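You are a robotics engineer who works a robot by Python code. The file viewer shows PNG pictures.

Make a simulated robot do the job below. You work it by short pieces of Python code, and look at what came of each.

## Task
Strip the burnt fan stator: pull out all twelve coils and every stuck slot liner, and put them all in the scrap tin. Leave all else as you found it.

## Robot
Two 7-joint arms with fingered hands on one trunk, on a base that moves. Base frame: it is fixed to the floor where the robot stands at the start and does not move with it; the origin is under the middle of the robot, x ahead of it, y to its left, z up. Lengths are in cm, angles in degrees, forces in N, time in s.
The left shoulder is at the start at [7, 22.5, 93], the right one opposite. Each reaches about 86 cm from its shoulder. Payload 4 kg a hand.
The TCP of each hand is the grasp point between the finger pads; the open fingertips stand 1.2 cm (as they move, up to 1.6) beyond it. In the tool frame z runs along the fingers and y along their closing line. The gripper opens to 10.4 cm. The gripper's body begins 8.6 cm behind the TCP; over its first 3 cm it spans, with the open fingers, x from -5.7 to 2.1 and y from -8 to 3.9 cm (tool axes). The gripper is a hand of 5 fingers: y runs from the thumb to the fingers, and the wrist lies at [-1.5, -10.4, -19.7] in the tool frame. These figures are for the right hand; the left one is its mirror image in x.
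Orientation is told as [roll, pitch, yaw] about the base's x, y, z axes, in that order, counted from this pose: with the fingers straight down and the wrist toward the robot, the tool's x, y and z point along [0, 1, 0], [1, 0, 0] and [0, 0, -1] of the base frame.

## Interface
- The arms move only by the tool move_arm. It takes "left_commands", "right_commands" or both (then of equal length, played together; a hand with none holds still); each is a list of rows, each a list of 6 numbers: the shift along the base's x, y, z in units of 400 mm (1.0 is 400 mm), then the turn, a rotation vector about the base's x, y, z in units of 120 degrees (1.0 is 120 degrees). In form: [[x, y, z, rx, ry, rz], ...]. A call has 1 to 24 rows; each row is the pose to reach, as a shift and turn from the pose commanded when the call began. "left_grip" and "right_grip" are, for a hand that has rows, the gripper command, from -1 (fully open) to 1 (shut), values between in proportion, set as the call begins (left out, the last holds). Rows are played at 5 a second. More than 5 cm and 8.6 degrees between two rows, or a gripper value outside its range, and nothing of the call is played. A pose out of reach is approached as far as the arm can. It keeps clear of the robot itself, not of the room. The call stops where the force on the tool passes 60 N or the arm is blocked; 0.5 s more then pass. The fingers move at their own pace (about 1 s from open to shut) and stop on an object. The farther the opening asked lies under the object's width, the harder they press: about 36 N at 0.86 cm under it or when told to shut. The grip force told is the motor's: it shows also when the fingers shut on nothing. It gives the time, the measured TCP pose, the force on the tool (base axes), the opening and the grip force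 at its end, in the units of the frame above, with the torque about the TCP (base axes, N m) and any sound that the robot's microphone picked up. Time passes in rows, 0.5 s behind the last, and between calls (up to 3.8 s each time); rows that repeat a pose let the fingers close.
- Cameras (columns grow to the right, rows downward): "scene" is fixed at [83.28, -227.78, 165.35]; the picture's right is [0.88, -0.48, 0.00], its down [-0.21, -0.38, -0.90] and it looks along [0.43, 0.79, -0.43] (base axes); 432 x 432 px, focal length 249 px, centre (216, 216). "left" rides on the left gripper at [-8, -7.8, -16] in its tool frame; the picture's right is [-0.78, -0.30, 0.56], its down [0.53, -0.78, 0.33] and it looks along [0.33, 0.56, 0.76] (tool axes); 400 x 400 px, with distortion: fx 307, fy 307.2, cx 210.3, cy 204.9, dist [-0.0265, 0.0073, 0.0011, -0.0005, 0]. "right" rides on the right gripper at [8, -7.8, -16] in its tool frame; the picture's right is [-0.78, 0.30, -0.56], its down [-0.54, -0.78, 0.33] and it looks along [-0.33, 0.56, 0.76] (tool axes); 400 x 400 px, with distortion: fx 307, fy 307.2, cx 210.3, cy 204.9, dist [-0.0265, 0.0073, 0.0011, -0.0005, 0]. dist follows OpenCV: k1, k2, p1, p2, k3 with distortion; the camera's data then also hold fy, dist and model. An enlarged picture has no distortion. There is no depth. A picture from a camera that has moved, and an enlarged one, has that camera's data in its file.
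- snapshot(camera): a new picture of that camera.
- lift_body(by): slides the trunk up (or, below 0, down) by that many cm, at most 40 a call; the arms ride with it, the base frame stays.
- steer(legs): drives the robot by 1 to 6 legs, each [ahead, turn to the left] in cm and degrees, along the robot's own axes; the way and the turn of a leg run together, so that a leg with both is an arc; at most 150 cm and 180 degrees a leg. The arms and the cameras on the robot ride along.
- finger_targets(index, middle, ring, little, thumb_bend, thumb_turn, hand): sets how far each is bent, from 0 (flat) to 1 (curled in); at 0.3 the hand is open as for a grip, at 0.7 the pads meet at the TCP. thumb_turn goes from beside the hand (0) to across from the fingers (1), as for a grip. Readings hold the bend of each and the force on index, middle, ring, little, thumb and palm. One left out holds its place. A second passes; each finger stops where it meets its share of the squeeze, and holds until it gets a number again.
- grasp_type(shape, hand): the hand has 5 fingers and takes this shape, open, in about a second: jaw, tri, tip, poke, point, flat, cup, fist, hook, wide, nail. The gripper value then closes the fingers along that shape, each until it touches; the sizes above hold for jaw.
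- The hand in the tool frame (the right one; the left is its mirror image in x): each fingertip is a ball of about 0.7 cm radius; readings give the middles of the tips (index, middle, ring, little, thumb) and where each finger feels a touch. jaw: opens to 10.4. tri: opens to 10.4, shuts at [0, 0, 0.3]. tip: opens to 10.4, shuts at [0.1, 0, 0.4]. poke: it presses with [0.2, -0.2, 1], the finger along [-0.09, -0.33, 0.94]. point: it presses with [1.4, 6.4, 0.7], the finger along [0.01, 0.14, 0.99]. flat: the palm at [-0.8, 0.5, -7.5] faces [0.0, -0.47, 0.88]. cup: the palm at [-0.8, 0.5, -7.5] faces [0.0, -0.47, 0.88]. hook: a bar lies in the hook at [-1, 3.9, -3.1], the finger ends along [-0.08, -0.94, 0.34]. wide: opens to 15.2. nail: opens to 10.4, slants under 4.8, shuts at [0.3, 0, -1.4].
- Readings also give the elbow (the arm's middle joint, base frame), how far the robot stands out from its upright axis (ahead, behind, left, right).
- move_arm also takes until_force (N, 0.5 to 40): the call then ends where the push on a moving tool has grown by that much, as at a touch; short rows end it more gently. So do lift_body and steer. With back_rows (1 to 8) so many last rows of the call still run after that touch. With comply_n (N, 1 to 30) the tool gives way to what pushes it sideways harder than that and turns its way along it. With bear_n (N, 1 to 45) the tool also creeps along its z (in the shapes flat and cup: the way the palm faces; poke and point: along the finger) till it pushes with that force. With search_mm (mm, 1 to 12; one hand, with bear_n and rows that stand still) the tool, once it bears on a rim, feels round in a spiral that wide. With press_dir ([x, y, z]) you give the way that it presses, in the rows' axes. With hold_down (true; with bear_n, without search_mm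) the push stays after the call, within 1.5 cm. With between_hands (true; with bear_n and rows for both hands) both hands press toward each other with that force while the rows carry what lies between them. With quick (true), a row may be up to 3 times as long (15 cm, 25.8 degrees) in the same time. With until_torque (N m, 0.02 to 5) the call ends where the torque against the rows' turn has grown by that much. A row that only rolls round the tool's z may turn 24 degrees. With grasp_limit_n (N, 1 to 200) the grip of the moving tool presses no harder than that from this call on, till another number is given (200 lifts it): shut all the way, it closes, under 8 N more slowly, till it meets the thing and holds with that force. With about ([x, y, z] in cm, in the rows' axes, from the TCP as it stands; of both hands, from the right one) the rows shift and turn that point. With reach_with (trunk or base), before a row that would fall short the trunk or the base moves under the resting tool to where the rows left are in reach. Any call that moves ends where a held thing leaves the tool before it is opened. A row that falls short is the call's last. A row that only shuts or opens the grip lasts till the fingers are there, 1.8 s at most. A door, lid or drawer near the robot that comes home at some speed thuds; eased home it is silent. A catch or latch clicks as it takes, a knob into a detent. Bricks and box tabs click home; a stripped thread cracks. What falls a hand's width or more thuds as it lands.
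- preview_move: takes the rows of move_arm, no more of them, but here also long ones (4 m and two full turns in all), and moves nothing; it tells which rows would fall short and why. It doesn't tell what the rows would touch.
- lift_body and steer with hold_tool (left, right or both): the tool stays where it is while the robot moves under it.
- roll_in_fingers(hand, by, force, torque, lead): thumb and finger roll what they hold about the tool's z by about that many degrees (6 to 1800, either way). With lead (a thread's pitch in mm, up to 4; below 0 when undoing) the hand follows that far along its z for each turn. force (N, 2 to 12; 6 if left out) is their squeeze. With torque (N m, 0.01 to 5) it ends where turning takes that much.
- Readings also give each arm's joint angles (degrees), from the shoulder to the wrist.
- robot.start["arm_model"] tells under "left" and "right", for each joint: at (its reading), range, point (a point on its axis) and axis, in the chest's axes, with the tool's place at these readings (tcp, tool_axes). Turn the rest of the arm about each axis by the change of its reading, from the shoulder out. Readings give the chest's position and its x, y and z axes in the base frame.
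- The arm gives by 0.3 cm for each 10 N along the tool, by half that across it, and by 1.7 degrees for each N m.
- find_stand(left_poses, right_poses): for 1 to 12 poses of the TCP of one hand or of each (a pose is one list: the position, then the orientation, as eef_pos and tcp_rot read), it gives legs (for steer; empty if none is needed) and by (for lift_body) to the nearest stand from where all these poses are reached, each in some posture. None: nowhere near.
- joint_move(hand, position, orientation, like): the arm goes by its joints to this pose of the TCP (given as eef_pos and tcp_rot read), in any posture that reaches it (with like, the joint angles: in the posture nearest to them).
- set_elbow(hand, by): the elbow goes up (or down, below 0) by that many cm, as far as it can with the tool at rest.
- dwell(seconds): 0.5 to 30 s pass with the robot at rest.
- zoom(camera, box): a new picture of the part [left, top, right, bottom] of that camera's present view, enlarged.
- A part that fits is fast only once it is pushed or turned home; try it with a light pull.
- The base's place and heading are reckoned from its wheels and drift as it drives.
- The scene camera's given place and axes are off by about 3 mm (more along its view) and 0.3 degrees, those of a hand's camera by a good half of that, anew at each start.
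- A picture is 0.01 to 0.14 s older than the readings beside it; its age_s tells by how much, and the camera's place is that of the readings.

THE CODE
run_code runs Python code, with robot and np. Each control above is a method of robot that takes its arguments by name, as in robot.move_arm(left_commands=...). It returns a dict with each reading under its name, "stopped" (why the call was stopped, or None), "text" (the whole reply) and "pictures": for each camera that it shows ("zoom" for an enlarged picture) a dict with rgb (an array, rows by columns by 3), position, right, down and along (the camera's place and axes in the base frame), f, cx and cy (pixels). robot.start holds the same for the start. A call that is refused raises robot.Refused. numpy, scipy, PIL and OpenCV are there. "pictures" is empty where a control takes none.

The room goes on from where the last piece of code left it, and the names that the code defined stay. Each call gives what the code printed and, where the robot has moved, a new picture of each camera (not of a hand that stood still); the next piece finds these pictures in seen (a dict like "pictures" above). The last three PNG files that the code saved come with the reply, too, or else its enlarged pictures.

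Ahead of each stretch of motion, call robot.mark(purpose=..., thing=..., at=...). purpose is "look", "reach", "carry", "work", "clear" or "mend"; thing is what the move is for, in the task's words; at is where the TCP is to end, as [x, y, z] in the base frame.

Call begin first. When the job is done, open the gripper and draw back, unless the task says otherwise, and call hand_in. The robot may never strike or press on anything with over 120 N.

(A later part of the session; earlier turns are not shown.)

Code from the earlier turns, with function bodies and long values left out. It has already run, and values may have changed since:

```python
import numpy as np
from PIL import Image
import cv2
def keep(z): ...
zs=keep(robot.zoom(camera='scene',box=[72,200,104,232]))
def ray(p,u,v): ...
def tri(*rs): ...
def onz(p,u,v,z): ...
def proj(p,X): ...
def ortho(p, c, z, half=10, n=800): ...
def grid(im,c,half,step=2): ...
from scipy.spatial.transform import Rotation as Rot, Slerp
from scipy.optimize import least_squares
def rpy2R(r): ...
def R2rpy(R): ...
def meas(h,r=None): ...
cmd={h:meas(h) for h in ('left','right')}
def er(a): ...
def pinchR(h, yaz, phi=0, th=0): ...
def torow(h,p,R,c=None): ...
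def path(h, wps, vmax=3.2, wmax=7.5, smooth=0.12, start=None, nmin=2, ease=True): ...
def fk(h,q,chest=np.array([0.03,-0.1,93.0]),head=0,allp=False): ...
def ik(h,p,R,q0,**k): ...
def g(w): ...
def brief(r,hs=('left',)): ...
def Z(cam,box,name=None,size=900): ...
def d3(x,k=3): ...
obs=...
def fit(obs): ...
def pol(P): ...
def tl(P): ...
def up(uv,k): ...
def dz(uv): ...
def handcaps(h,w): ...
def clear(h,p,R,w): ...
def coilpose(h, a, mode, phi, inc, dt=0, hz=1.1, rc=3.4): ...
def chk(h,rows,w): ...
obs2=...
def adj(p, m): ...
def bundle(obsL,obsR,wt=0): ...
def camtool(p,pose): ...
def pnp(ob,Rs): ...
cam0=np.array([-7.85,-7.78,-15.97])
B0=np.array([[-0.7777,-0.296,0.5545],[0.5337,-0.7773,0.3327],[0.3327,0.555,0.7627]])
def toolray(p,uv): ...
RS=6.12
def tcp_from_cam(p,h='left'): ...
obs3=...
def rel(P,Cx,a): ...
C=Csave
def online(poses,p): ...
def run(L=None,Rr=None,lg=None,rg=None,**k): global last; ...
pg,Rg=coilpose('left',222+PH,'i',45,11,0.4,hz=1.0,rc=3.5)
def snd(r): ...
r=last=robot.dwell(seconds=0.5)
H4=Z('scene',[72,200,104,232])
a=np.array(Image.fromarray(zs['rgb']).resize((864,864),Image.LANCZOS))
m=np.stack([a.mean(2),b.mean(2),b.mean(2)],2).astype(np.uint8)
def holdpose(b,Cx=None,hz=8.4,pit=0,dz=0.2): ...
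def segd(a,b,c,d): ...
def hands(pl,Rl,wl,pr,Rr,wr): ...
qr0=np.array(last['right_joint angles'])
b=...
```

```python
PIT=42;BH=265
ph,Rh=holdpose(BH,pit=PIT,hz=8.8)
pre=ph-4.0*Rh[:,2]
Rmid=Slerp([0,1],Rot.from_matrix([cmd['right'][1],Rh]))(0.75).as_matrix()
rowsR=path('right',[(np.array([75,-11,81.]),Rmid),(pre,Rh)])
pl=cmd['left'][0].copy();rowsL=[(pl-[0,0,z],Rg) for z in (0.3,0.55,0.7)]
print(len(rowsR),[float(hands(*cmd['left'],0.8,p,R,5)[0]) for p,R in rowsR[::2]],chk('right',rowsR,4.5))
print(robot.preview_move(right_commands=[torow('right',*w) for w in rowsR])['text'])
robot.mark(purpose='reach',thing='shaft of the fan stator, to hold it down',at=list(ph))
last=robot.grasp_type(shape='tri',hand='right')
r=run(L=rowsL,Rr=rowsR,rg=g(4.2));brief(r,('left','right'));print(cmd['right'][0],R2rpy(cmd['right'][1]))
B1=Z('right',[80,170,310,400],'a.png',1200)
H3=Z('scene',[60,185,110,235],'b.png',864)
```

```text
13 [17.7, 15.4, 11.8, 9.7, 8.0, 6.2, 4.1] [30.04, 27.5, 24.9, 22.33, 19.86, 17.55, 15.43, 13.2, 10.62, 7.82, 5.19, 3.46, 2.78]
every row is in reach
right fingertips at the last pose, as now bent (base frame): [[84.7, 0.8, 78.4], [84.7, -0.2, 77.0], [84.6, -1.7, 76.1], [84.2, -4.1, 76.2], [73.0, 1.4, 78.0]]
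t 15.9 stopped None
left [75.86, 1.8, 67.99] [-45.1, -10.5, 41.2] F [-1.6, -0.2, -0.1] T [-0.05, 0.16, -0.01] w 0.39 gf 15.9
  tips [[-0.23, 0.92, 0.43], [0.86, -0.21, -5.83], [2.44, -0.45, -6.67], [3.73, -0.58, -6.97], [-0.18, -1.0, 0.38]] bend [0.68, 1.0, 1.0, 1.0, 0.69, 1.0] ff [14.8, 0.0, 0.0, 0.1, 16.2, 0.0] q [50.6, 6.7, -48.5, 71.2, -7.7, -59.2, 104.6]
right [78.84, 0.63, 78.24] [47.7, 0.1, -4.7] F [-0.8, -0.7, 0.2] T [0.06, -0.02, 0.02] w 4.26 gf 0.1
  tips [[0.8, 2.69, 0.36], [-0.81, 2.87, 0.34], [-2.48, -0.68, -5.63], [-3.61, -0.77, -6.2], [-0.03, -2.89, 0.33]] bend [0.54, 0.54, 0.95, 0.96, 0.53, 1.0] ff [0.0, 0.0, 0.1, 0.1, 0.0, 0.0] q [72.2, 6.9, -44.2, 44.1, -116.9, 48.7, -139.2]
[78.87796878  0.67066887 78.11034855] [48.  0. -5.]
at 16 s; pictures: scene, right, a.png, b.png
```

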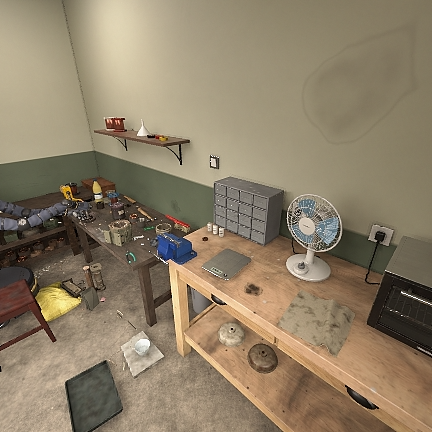

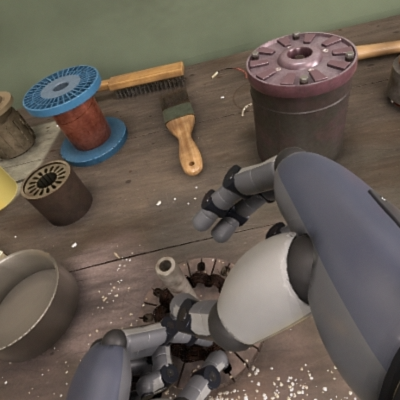

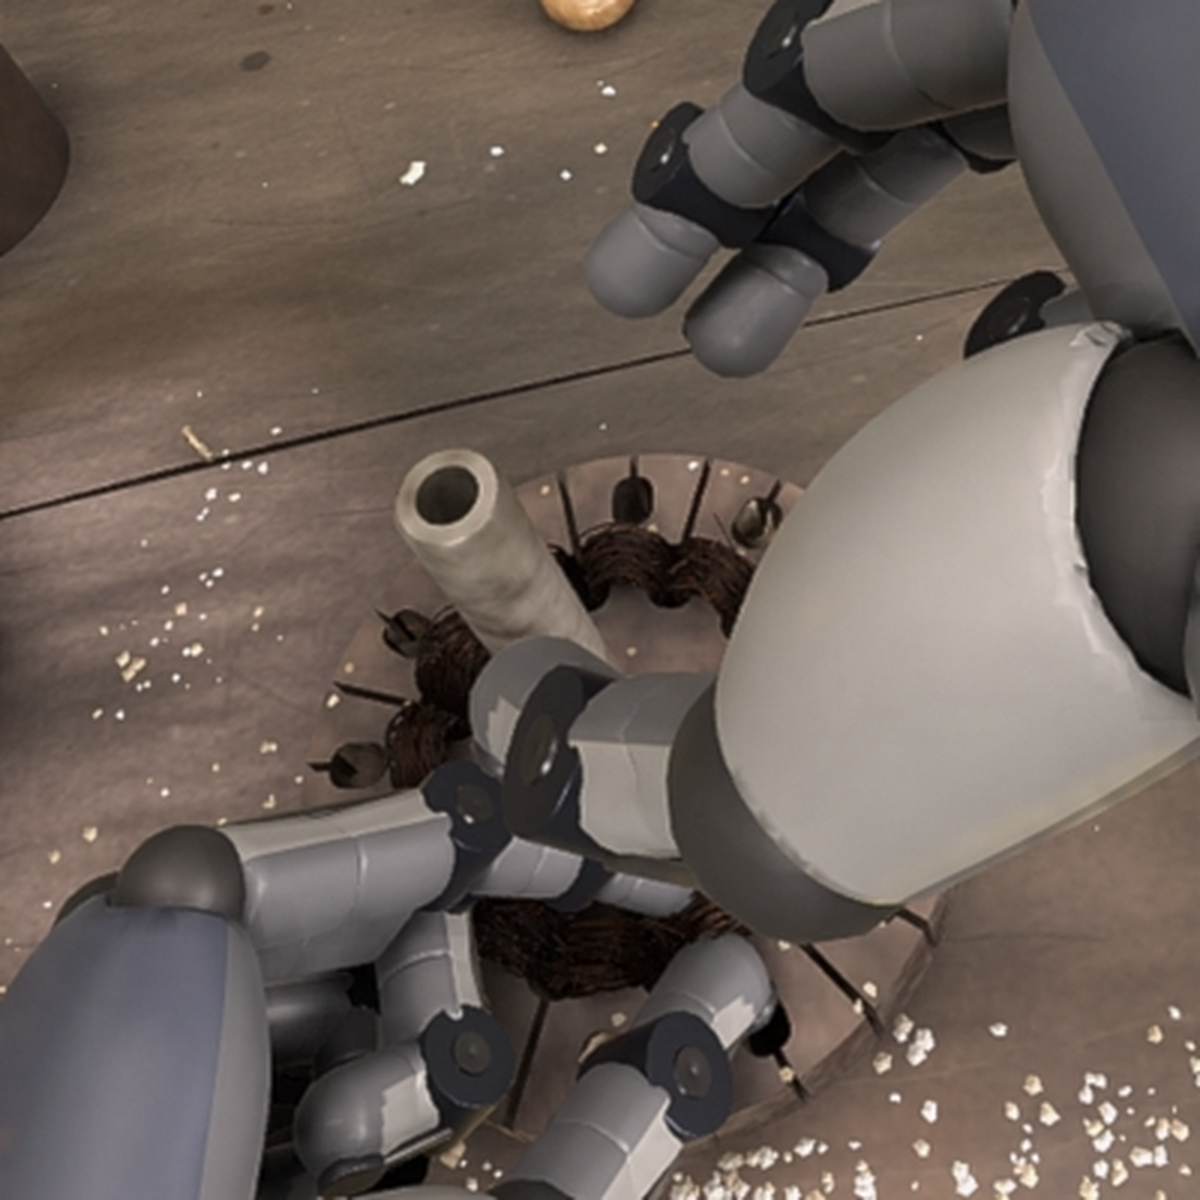

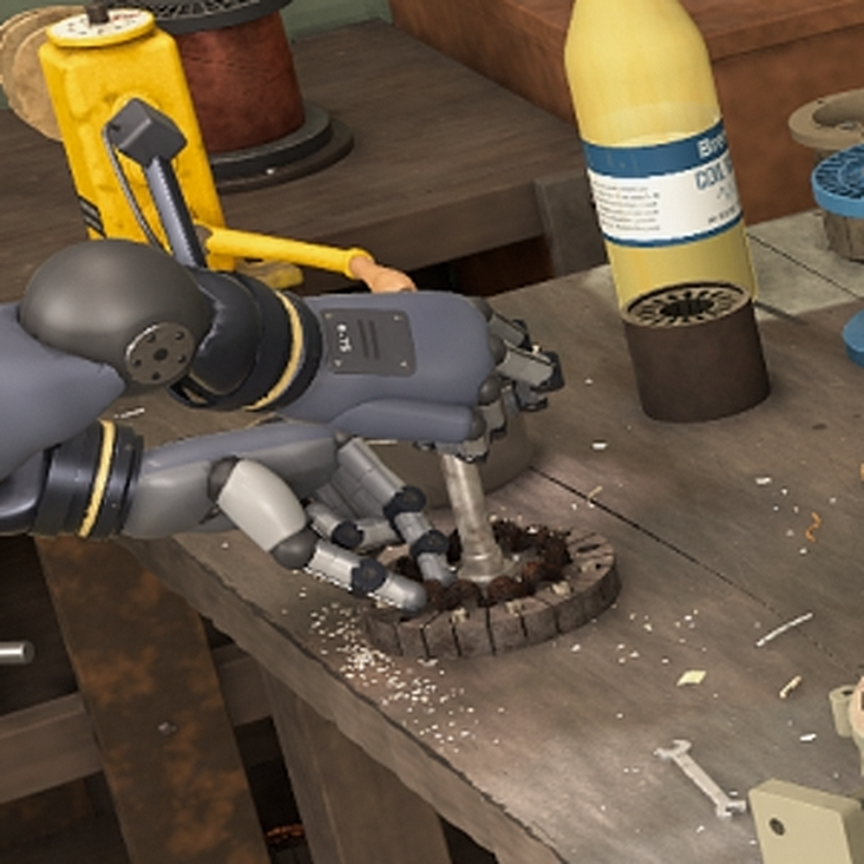

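```python
obsB=[(B1,a,d3(uv)) for a,uv in {12:(634,459),27:(561,474),357:(708,462),342:(780,482),72:(378,611),87:(335,685),102:(310,766),177:(510,1128),222:(803,1095),237:(880,1032),252:(936,942)}.items()]
x,e=pnp(obsB,RS);tp,tR=tcp_from_cam(B1,'right');print(x,e,tp,R2rpy(tR),cmd['right'][0])
print('top',tri(ray(B1,*d3((447,494))),(x[:3],np.array([0,0,1.]))), onz(B1,*d3((447,494)),x[2]+10))
for uv,t in (((640,262),last['right_fingertips'][0]),((737,325),last['right_fingertips'][1]),((535,700),last['right_fingertips'][4])):
    o,d=ray(B1,*d3(uv));T=tp+tR@t;X=o+d*((T-o)@d);print(((X-T)@tR).round(2))
print('right cmd frame',x[:3]-(tp-cmd['right'][0]))
```

```text
[78.86  3.71 66.92 -0.91] 1.73 [78.89860498  0.75354803 78.32669732] [47.64096184 -0.05539596 -4.75147205] [78.87796878  0.67066887 78.11034855]
top (array([78.84902374,  3.72026386, 77.14122329]), [0.015027478138059528, 0.015027478138033653]) [78.94091028  3.84053002 76.92      ]
[0.05 0.01 0.02]
[-0.   -0.13  0.08]
[ 0.15 -0.03  0.08]
right cmd frame [78.83936379  3.62712084 66.70365123]
at 16 s; pictures: none, as the robot has not moved
```

```python
CR=np.array([78.9,3.73,66.6])
ph,Rh=holdpose(BH,CR,pit=PIT,hz=8.7,dz=0.25)
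r=run(Rr=path('right',[(ph,Rh)],vmax=1.6));brief(r,('right',))
r=run(Rr=[(ph,Rh)],rg=1,grasp_limit_n=36);brief(r,('left','right'));print(r.get('right_touch'))
robot.mark(purpose='work',thing='hold the stator down and pull out a coil',at=list(cmd['left'][0]+[0,0,2.5]))
if r['right_grip_width']>0.9:
    r=run(Rr=[(ph-[0,0,z],Rh) for z in (0.25,0.5)]);brief(r,('left','right'));print(r.get('right_touch'))
B1=Z('right',[80,170,310,400],'a.png',1000)
```

```text
t 17.1 stopped None
right [78.8, 3.74, 75.22] [47.7, 0.1, -4.7] F [-0.1, 0.4, -0.6] T [0.01, 0.0, 0.0] w 4.26 gf 0.0
  tips [[0.8, 2.69, 0.36], [-0.94, 2.78, 0.36], [-2.48, -0.68, -5.63], [-3.61, -0.77, -6.2], [-0.03, -2.89, 0.33]] bend [0.54, 0.54, 0.95, 0.96, 0.53, 1.0] ff [0.0, 0.1, 0.0, 0.0, 0.1, 0.1] q [71.1, 3.2, -45.8, 40.5, -118.1, 44.7, -139.1]
t 19.2 stopped None
left [75.87, 1.82, 67.99] [-45.1, -10.5, 41.2] F [-1.7, -0.5, -0.5] T [-0.1, 0.13, -0.05] w 0.38 gf 16.5
  tips [[-0.23, 0.92, 0.43], [0.86, -0.21, -5.83], [2.44, -0.45, -6.67], [3.73, -0.58, -6.97], [-0.18, -1.0, 0.38]] bend [0.68, 1.0, 1.0, 1.0, 0.69, 1.0] ff [14.3, 0.0, 0.0, 0.0, 16.4, 0.0] q [50.6, 6.7, -48.5, 71.2, -7.7, -59.2, 104.6]
right [78.94, 3.92, 75.34] [47.6, 0.1, -4.7] F [1.0, 2.3, 0.6] T [-0.04, -0.03, 0.0] w 1.11 gf 29.7
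  tips [[0.82, 1.01, 0.49], [-0.92, 1.34, 0.32], [-2.52, -0.69, -5.82], [-3.62, -0.88, -6.44], [0.03, -1.11, 0.18]] bend [0.69, 0.66, 0.97, 0.98, 0.66, 1.0] ff [9.6, 10.1, 0.0, 0.0, 17.5, 0.1] q [71.1, 3.2, -45.8, 40.5, -118.1, 44.7, -139.0]
[[0.57, 0.54, 0.09], [-0.79, 0.85, 0.39], None, None, [-0.09, -0.59, 0.12]]
t 20.1 stopped None
left [75.87, 1.82, 67.99] [-45.1, -10.5, 41.2] F [-0.8, -1.5, -1.9] T [-0.08, 0.12, 0.0] w 0.38 gf 15.9
  tips [[-0.23, 0.92, 0.43], [0.86, -0.21, -5.83], [2.44, -0.45, -6.67], [3.73, -0.58, -6.97], [-0.18, -1.0, 0.38]] bend [0.68, 1.0, 1.0, 1.0, 0.69, 1.0] ff [14.5, 0.0, 0.1, 0.1, 15.7, 0.0] q [50.6, 6.6, -48.5, 71.1, -7.8, -59.2, 104.7]
right [78.92, 3.97, 75.3] [47.8, -0.2, -4.6] F [1.0, 3.0, 4.0] T [-0.07, -0.04, 0.02] w 0.68 gf 35.9
  tips [[0.85, 0.82, 0.44], [-0.92, 1.16, 0.37], [-2.55, -0.7, -6.34], [-3.69, -0.58, -6.88], [0.04, -0.97, 0.18]] bend [0.69, 0.67, 1.0, 1.0, 0.66, 1.0] ff [16.4, 18.1, 0.0, 0.1, 31.8, 0.0] q [71.0, 3.1, -45.8, 40.4, -118.0, 44.3, -139.3]
[[0.69, 0.77, 0.01], [-0.93, 0.79, 0.39], None, None, [-0.02, -0.6, 0.11]]
at 20 s; pictures: scene, right, a.png
```

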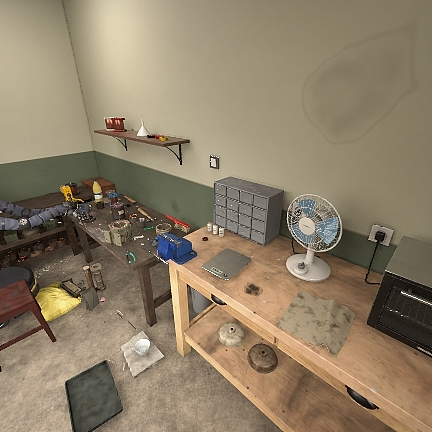

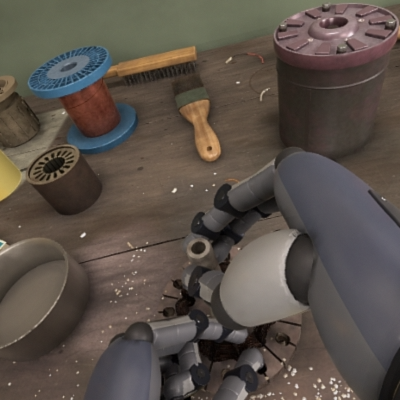

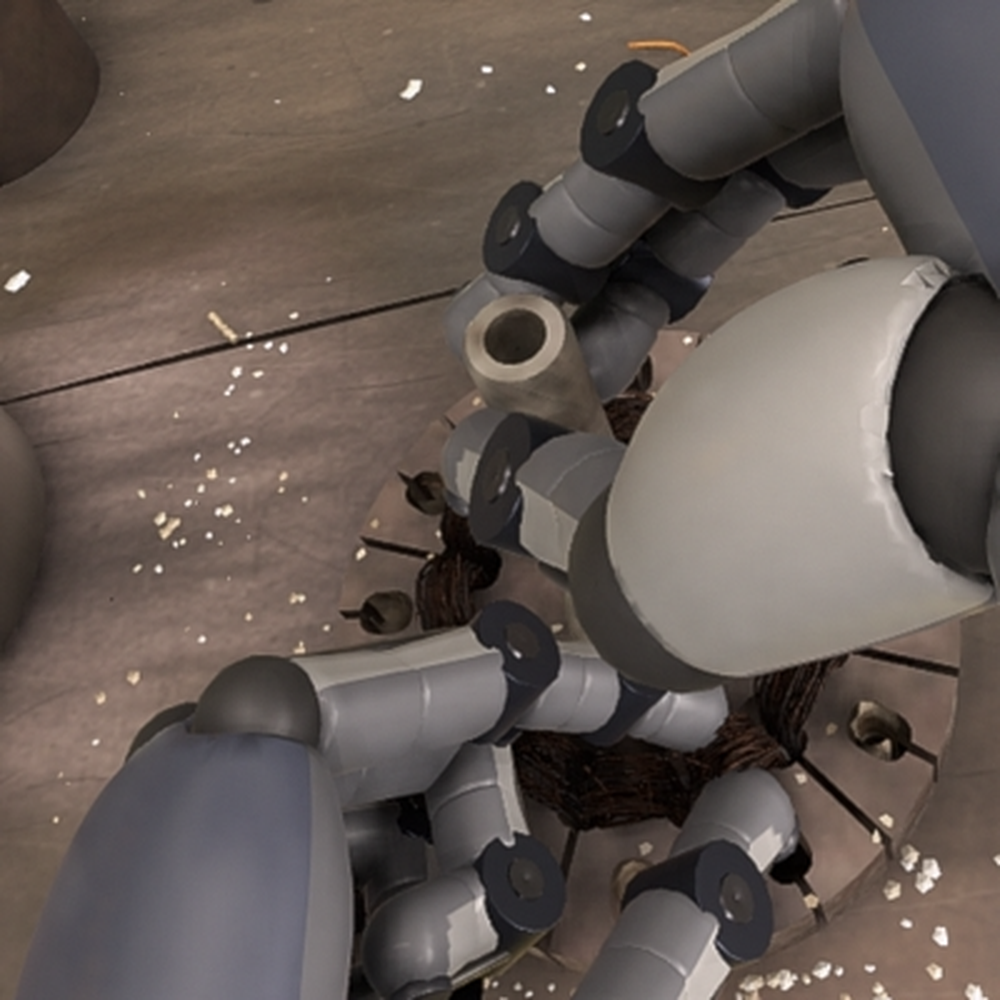

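```python
pl=cmd['left'][0].copy();pr=cmd['right'][0].copy()
r=run(L=[(pl+[0,0,z],Rg) for z in (0.3,0.7,1.1,1.5,1.8)],Rr=[(pr-[0,0,z],Rh) for z in (0.2,0.4,0.5)],lg=1,rg=1,grasp_limit_n=30);brief(r,('left','right'));print(r.get('left_touch'));snd(r);print(r['text'][-300:])
A3=Z('left',[160,200,290,330],'a.png',1000)
H3=Z('scene',[72,200,102,230],'b.png',864)
```

```text
t 21.7 stopped stopped in row 5 (left hand): the held thing left the tool; the commanded pose is now the measured one
left [75.81, 2.03, 69.97] [-45.2, -10.9, 41.4] F [0.6, -0.2, 0.3] T [0.02, -0.02, -0.01] w 0.0 gf 24.1
  tips [[-0.21, 0.46, 0.41], [0.85, -0.3, -4.73], [2.53, -0.7, -5.54], [3.65, -0.94, -6.18], [0.05, -0.73, 0.38]] bend [0.69, 0.93, 0.95, 0.96, 0.7, 1.0] ff [0.0, 0.1, 0.0, 0.0, 0.1, 0.1] q [51.7, 6.8, -47.7, 72.9, -6.6, -61.3, 103.0]
right [78.94, 4.15, 75.46] [47.9, -0.8, -4.5] F [-1.2, 3.4, 5.0] T [-0.07, -0.13, 0.03] w 0.92 gf 30.2
  tips [[0.3, 0.89, 0.39], [-1.24, 1.04, 0.16], [-2.51, -0.52, -6.5], [-3.78, -0.58, -7.05], [-0.14, -1.11, 0.2]] bend [0.69, 0.68, 1.0, 1.0, 0.65, 1.0] ff [13.4, 15.5, 0.1, 0.1, 26.5, 0.1] q [71.2, 2.7, -45.8, 39.7, -117.5, 43.7, -140.2]
None
robot x, y, heading: [0.25, 0.02, 0.0]
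stands out: [84.0, 27.0, 32.8, 30.8]
chest position: [-0.09, 0.01, 92.91]
chest axes: [[1.0, 0.0001, 0.0008], [-0.0001, 1.0, -0.0005], [-0.0008, 0.0005, 1.0]]
stopped in row 5 (left hand): the held thing left the tool; the commanded pose is now the measured one
at 22 s; pictures: scene, left, a.png, b.png
```

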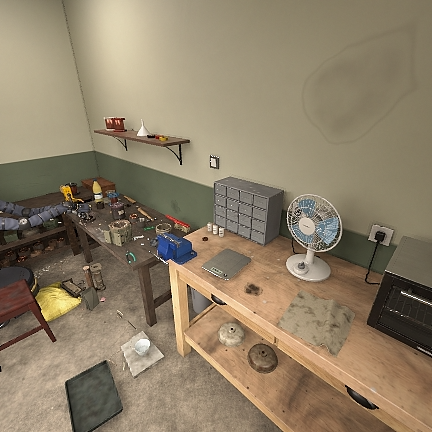

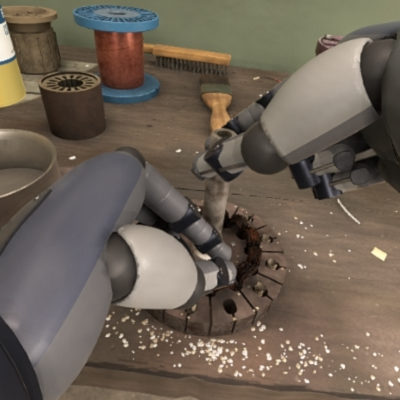

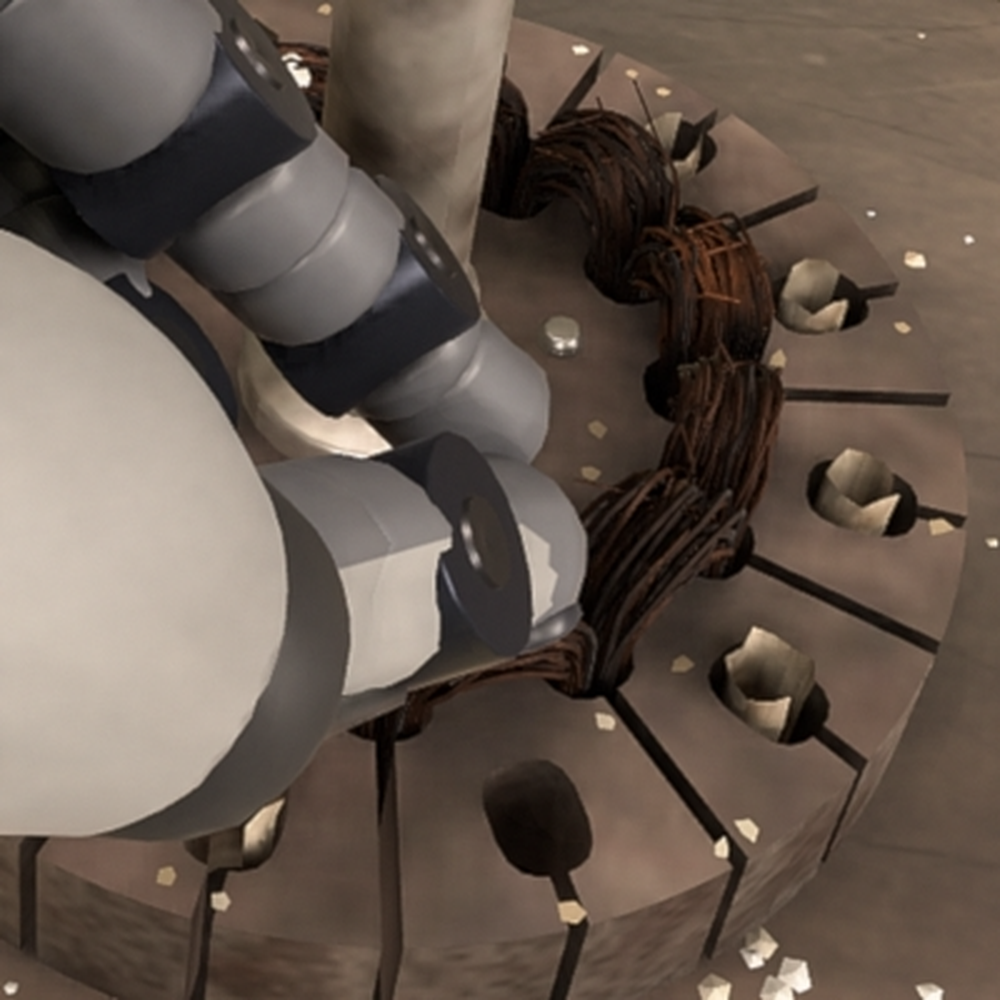

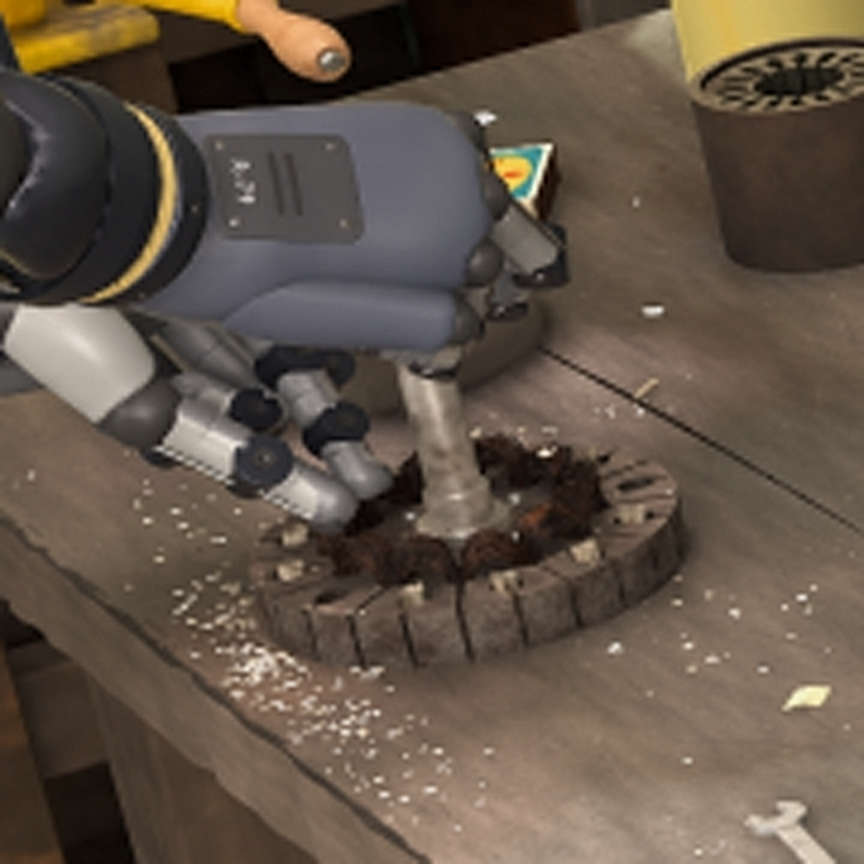

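```python
from scipy.ndimage import map_coordinates, gaussian_filter
for h in ('left','right'): cmd[h]=meas(h)
def camcmd(p,h,pose=None):
    P,R=pose or cmd[h];s=np.array([1 if h=='left' else -1,1,1]);Bt=B0*s
    if h!='left': Bt=Bt*np.array([[-1],[1],[1]])
    q=dict(p);q['position']=P+R@(cam0*s);q['right'],q['down'],q['along']=Bt@R.T;return q
def hidden(p,P,caps,m=0.15):
    o=p['position'];d=P-o;L=np.linalg.norm(d);d=d/L
    for a,b,r in caps:
        Q=a+np.linspace(0,1,10)[:,None]*(b-a)-o;t=np.clip(Q@d,0,L)
        if (np.linalg.norm(Q-t[:,None]*d,axis=1)<r+m).any(): return True
    return False
def allcaps(Cx,own):
    caps=[(Cx+[0,0,.3],Cx+[0,0,10],0.9)]
    for h in ('left','right'):
        P,R=cmd[h];w=max(last[h+'_grip_width'],0);cs=handcaps(h,w)
        if h=='right': cs=cs[:-1]+[(a+[-1.7,0,0],b+[-1.7,0,0],r) for a,b,r in cs[:4]]+cs[-1:]
        cs=[c for c in cs if not(h==own and c[2]>2)]
        caps+=[(P+R@a,P+R@b,r) for a,b,r in cs]
    return caps
def slitfit(p,h,C0,ph0,rng=0.45,draw=None):
    G=gaussian_filter(p['rgb'].astype(float).mean(2),0.6);x=np.array([C0[0],C0[1],ph0]);z=C0[2];n=G.shape[0]
    caps=allcaps(np.array(C0),h)
    for it,rg in enumerate((rng,0.25,0.16)):
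        M=[];Cx=np.array([x[0],x[1],z])
        for k in range(24):
            a=27+15*k
            for r0,r1 in (((4.75,5.3),(5.4,5.95)) if k%2==0 else ((5.78,6.0),)):
                e,t=er(a+x[2]),er(a+x[2]+90);mid=Cx+e*(r0+r1)/2
                if hidden(p,mid,caps): continue
                ts=np.arange(-rg-0.16,rg+0.161,0.02);rs=np.linspace(r0,r1,7)
                uv=proj(p,(Cx+rs[:,None,None]*e+ts[None,:,None]*t).reshape(-1,3))
                if uv.min()<1 or uv.max()>n-2: continue
                pr=np.median(map_coordinates(G,[uv[:,1],uv[:,0]],order=1).reshape(7,-1),0)
                c=np.convolve(pr,np.ones(5)/5,'same');i=np.arange(8,len(ts)-8)
                sc=np.minimum(c[i-6],c[i+6])-c[i];sc=np.minimum(pr[i-7],pr[i+7])-c[i];j=sc.argmax()
                if sc[j]>0.25*pr[i[j]-7] and sc[j]>12:
                    ww=np.maximum(min(pr[i[j]-7],pr[i[j]+7])-pr[i[j]-6:i[j]+7],0);off=(ww@ts[i[j]-6:i[j]+7])/ww.sum()
                    M.append((a,mid+off*t))
        if len(M)<5: print('few slits',len(M));return None
        f=lambda y:np.array([(P[:2]-y[:2])@er(a+y[2]+90)[:2] for a,P in M])
        s=least_squares(f,x,loss='cauchy',f_scale=0.04);x=s.x
    res=f(x);J=s.jac;cov=np.linalg.inv(J.T@J)*0.03**2
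    if draw:
        im=np.array(Image.fromarray(p['rgb']).resize((1000,1000),Image.LANCZOS));Cx=np.array([x[0],x[1],z]);k=1000/n
        for a in range(0,360,3): cv2.circle(im,tuple(int(v) for v in up(proj(p,Cx+RS*er(a))[0],k)),1,(0,255,255),-1)
        for a,P in M: cv2.circle(im,tuple(int(v) for v in up(proj(p,P)[0],k)),3,(0,255,0),-1)
        Image.fromarray(im).save(draw)
    print('fit',x.round(2),'n',len(M),'inl',int((abs(res)<0.06).sum()),'sd',np.sqrt(np.diag(cov)).round(2))
    return np.array([x[0],x[1],z]),x[2]
A4=Z('left',[130,185,310,365])
f1=slitfit(camcmd(A4,'left'),'left',np.array([79,3.85,66.6]),-0.75,draw='a.png')
obs4=[(camcmd(A3,'left'),a,d3(uv,2.5)) for a,uv in {192:(216,872),207:(391,950),222:(578,925),237:(738,860),252:(864,765),267:(937,648),282:(964,521),297:(947,399),312:(896,288),327:(816,193),342:(716,115),357:(601,50),177:(30,841)}.items()]
print(pnp(obs4,RS),tcp_from_cam(A4)[0],cmd['left'][0])
B2=Z('right',[130,200,330,400]);f2=slitfit(camcmd(B2,'right'),'right',np.array([79,3.85,66.7]),-0.75,draw='b.png')
```

```text
fit [79.2   3.74 -2.41] n 15 inl 15 sd [0.03 0.02 0.29]
(array([79.32,  3.75, 66.46, -2.42]), 3.62) [75.78643825  2.20728931 69.9705461 ] [75.81  2.03 69.97]
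few slits 4
at 22 s; pictures: a.png
```

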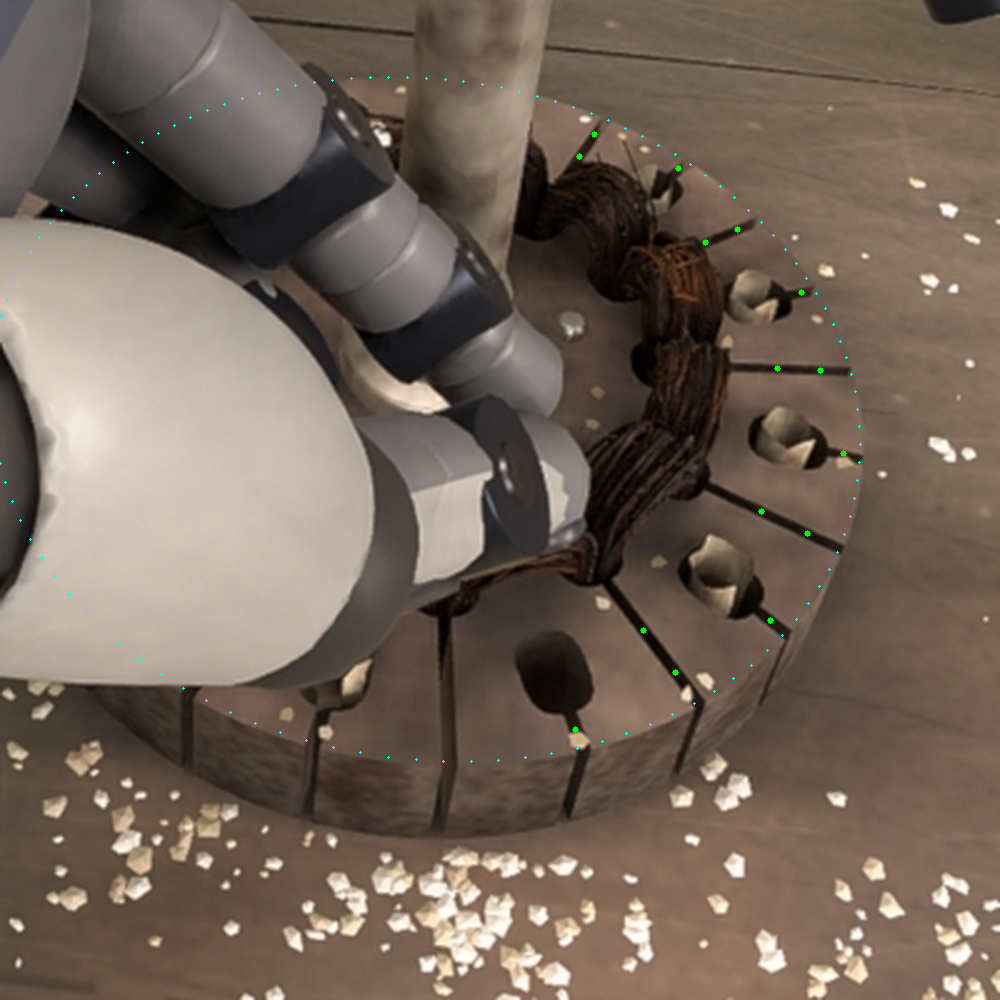

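```python
def pnp6(ob):
    def f(x):
        Rt=Rot.from_rotvec([x[4],x[5],0],degrees=True).as_matrix()
        return np.concatenate([proj(p,x[:3]+Rt@(RS*er(a+x[3])))[0]-uv for p,a,uv in ob])
    s=least_squares(f,np.r_[C,-1,0,0]);return s.x.round(2),round(float(np.sqrt(np.mean(s.fun**2))),2)
print(pnp6(obs4),pnp6(obs3),pnp6(obs2),pnp6(obs[:22]),pnp6(obsB))
H4=Z('scene',[72,200,104,232])
a=np.array(Image.fromarray(zs['rgb']).resize((864,864),Image.LANCZOS));b=np.array(Image.fromarray(H4['rgb']).resize((864,864),Image.LANCZOS))
Image.fromarray(np.stack([a.mean(2),b.mean(2),b.mean(2)],2).astype(np.uint8)).save('a.png')
Z('left',[170,100,330,260],'b.png',1000);Z('right',[130,200,330,400],'c.png',1000);
```

```text
(array([79.13,  3.73, 66.8 , -2.02,  1.87,  1.21]), 3.34) (array([78.68,  3.8 , 67.15, -0.6 ,  0.69,  1.92]), 0.75) (array([79.04,  3.85, 66.8 , -0.57,  0.48,  0.84]), 0.84) (array([79.02,  3.61, 66.34, -0.8 , -0.21, -0.43]), 0.95) (array([78.96,  3.82, 66.47, -0.92,  2.54, -2.61]), 1.46)
at 22 s; pictures: a.png, b.png, c.png
```

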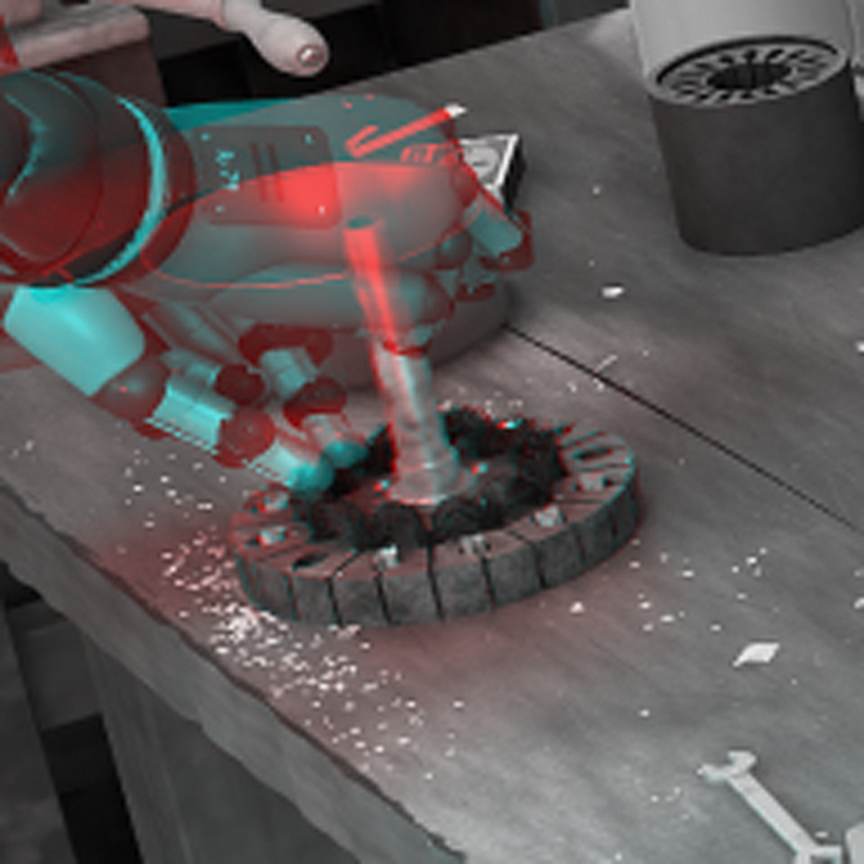

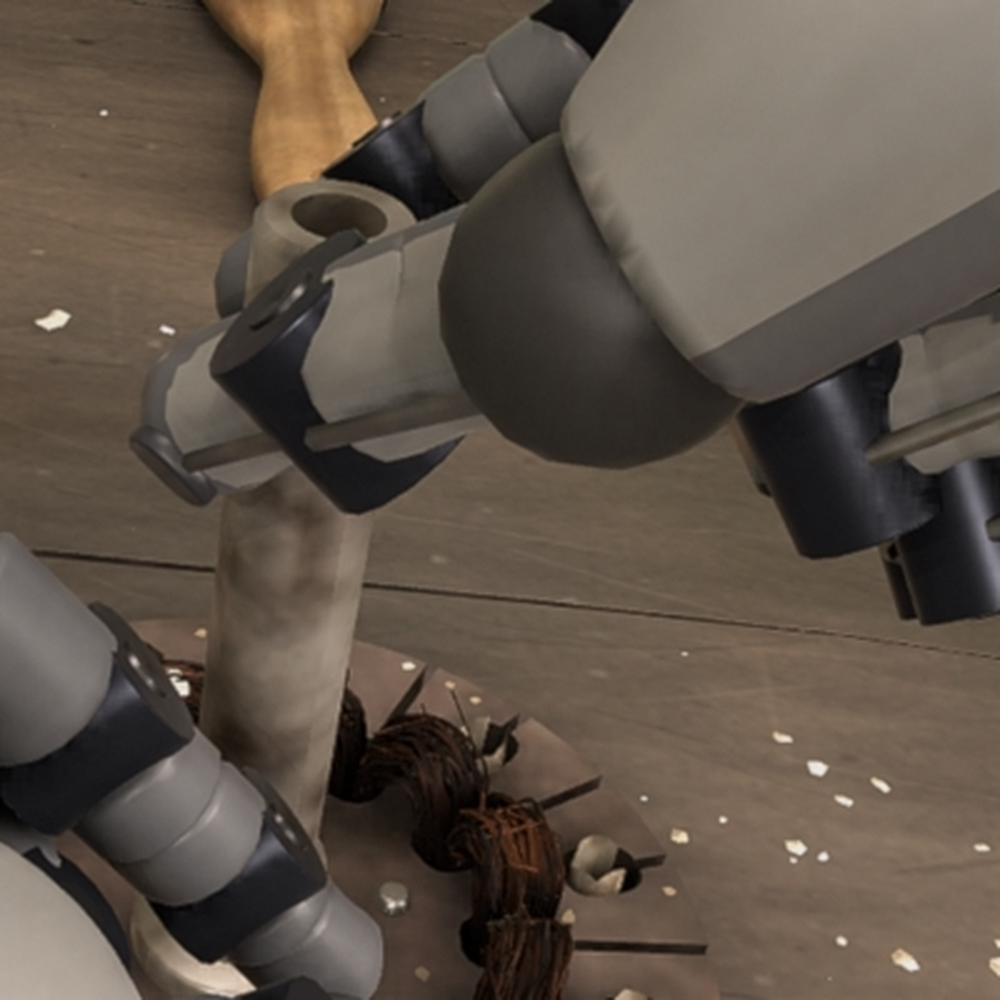

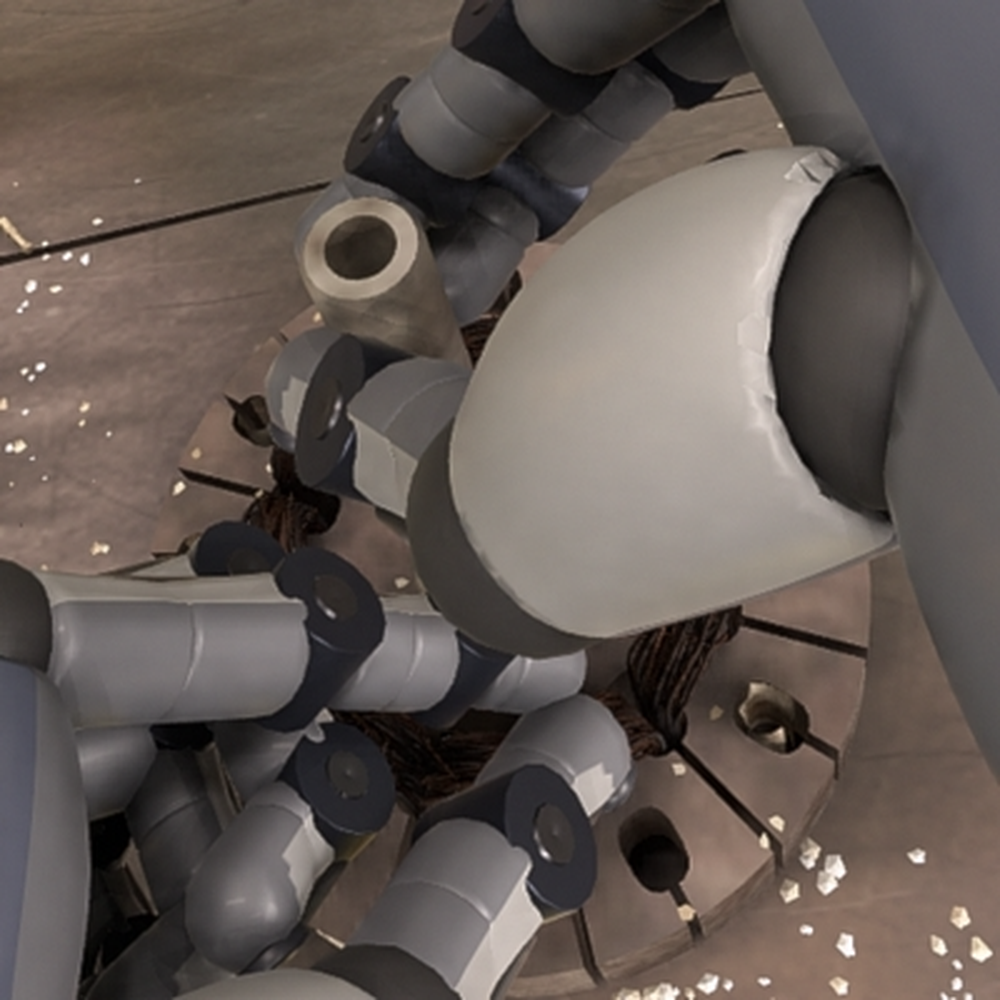

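```python
C,PH=f1
def tipsrel(h,Cx,a,pose=None):
    P,R=pose or cmd[h];T=last[h+'_fingertips'];return [rel(P+R@np.array(t),Cx,a) for t in (T[0],T[4])]
a=222+PH
pg,Rg=coilpose('left',a,'i',45,3,0.42,hz=0.82,rc=3.58)
print(pg,cmd['left'][0],clear('left',pg,Rg,1.45)[0].round(2)[:8],clear('left',pg,Rg,1.45)[1].round(1))
Rm=Slerp([0,1],Rot.from_matrix([cmd['left'][1],Rg]))(0.5).as_matrix()
pr,Rh=cmd['right']
robot.mark(purpose='mend',thing='grip the coil anew after the slip',at=list(pg))
rowsL=[(pg+0.15*er(a)+[0,0,2.0],Rm),(pg+0.05*er(a)+[0,0,1.5],Rg),(pg+[0,0,1.0],Rg),(pg+[0,0,.6],Rg),(pg+[0,0,.3],Rg),(pg+[0,0,.1],Rg),(pg,Rg)]
rowsR=[(pr+np.array([0,0.15,-1.0])*u,Rh) for u in (0.25,0.5,0.75,1)]
r=run(L=rowsL,Rr=rowsR,lg=g(1.45),grasp_limit_n=40);brief(r,('left','right'));print(r.get('left_touch'))
A4=Z('left',[130,185,310,365]);f1=slitfit(camcmd(A4,'left'),'left',C,PH,draw='a.png');print(tipsrel('left',f1[0],222+f1[1]),tcp_from_cam(A4)[0],cmd['left'][0])
H3=Z('scene',[72,200,102,230],'b.png',864)
```

```text
[76.01072896  1.95575104 67.65302545] [75.81  2.03 69.97] [0.45 0.33 0.25 1.1  3.25 3.17 4.73 6.38] [ 0.2  0.2  1.1  2.9  0.  -0.   1.   2.6  1.9  1.9  2.   4.9  1.   1.
  1.1  3.7  0.3  0.3  0.4  2.5  6.3  5.9 15.4]
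t 23.6 stopped None
left [75.99, 1.88, 67.85] [-45.5, -3.4, 39.6] F [1.2, -1.4, 2.2] T [0.03, -0.04, -0.02] w 1.43 gf 0.1
  tips [[0.0, 1.36, 0.39], [0.85, -0.3, -4.73], [2.47, -0.61, -5.53], [3.65, -0.93, -6.28], [0.02, -1.52, 0.31]] bend [0.64, 0.93, 0.95, 0.96, 0.64, 1.0] ff [2.6, 0.0, 0.0, 0.0, 0.0, 0.1] q [51.5, 6.5, -44.9, 69.5, 1.5, -58.8, 99.8]
right [78.78, 4.13, 75.08] [48.3, -1.1, -4.4] F [-0.2, 4.6, 13.2] T [-0.1, -0.04, 0.07] w 0.83 gf 35.9
  tips [[0.82, 0.55, 0.29], [-0.78, 1.35, 0.33], [-2.51, -0.52, -6.5], [-3.78, -0.58, -7.05], [-0.07, -0.94, 0.07]] bend [0.71, 0.67, 1.0, 1.0, 0.65, 1.0] ff [12.6, 19.9, 0.1, 0.0, 30.7, 0.0] q [70.8, 2.6, -45.8, 39.4, -117.2, 42.9, -140.6]
[[0.49, 1.54, 1.09], None, None, None, None]
fit [79.03  3.68 -2.52] n 11 inl 11 sd [0.08 0.02 0.69]
[array([ 2.06, -0.31,  0.85]), array([ 4.94, -0.38,  0.74])] [75.88055177  2.05461865 67.96156972] [76.01072896  1.95575104 67.65302545]
at 24 s; pictures: scene, left, a.png, b.png
```

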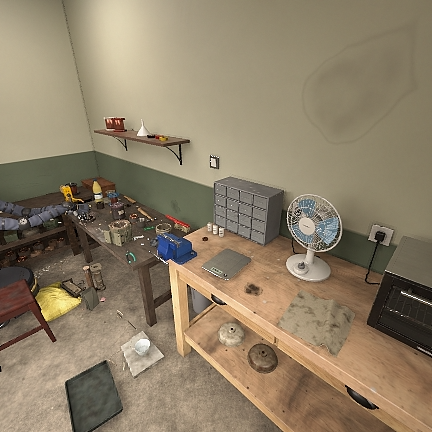

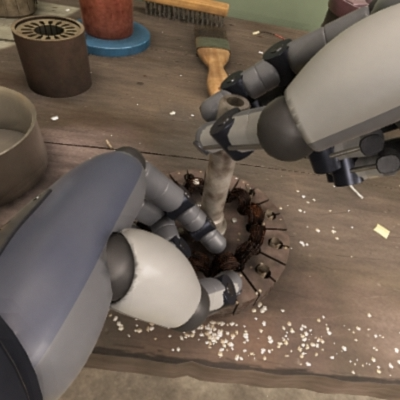

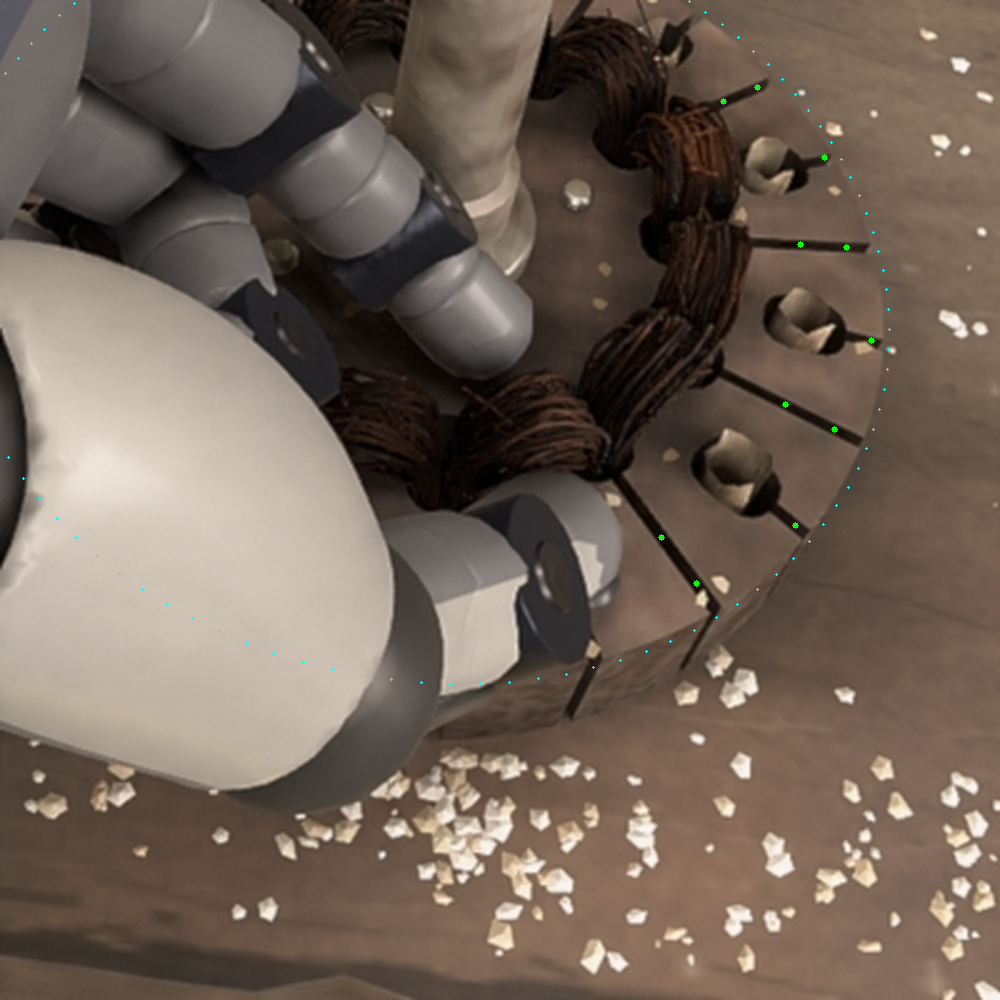

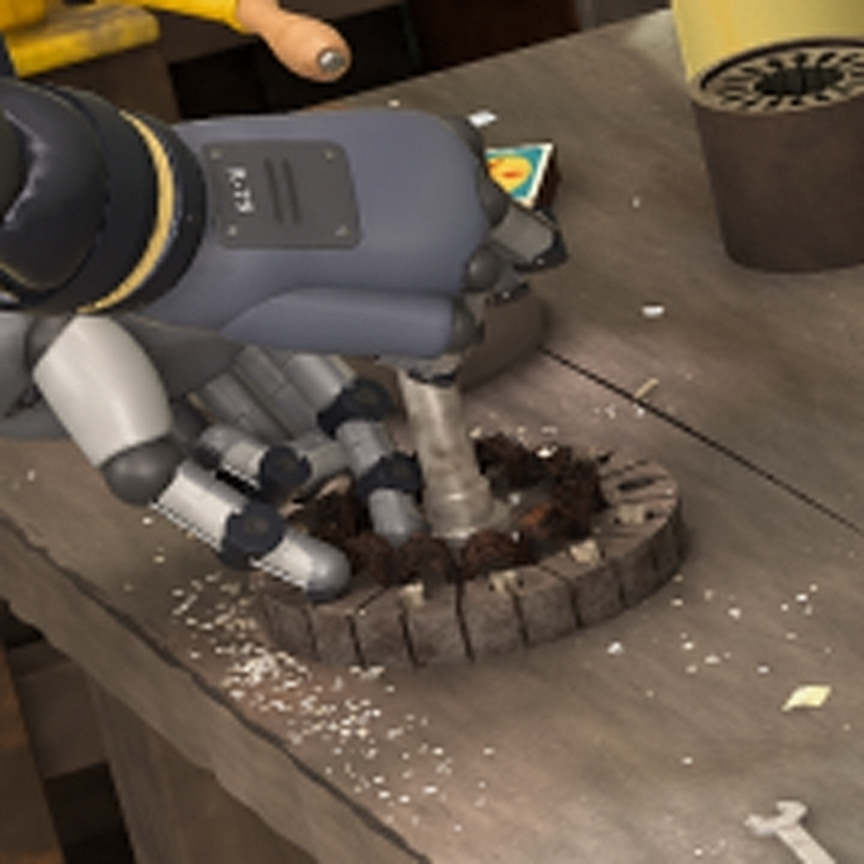

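```python
def short(r,h='left'):
    print(r['t'],r['stopped'] and r['stopped'][:70],'z',r[h+'_eef_pos'],'F',r[h+'_wrist_force'],'w',r[h+'_grip_width'],'tips',r[h+'_fingertips'][0],r[h+'_fingertips'][4],'ff',r[h+'_finger forces'][0],r[h+'_finger forces'][4],'touch',[t for t in (r.get(h+'_touch') or []) if t],'| R',r['right_wrist_force'],r['right_eef_pos']);snd(r)
p0=pg-[0,0,0.1]
robot.mark(purpose='work',thing='pull out a coil',at=list(p0+[0,0,2.5]))
r=run(L=[(p0,Rg)],lg=1,grasp_limit_n=28);short(r)
A3=Z('left',[160,200,290,330],'a.png',1000)
if r['left_grip_width']>0.1:
  for z in (0.9,1.5):
    r=run(L=path('left',[(p0+[0,0,z],Rg)],vmax=0.4,ease=False));short(r)
    if r['stopped']:break
A3=Z('left',[160,200,290,330],'b.png',1000)
H3=Z('scene',[72,200,102,230],'c.png',864)
```

```text
24.3 None z [75.85, 2.04, 67.92] F [1.4, 0.7, 5.6] w 0.18 tips [-0.15, 0.91, 0.54] [0.0, -1.32, 0.28] ff 5.3 1.1 touch [[0.22, 0.81, 0.85], [0.2, -1.01, 0.62]] | R [-1.3, 7.2, 8.2] [78.7, 4.6, 75.05]
25.4 None z [75.95, 1.84, 68.21] F [-4.8, -2.4, -2.5] w 0.13 tips [-0.19, 0.14, 0.19] [0.0, -1.13, 0.29] ff 27.3 23.5 touch [[0.05, 0.02, 0.7], [-0.07, -0.65, 0.48]] | R [4.1, 7.3, 4.6] [78.78, 4.35, 74.43]
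26.3 None z [76.07, 1.85, 69.05] F [-0.1, -1.8, 0.4] w 0.01 tips [-0.3, -0.09, 0.17] [0.52, -0.64, 0.04] ff 0.1 0.0 touch [] | R [3.7, 6.4, 4.1] [78.79, 4.3, 74.38]
at 26 s; pictures: scene, right, left, a.png, b.png, c.png
```

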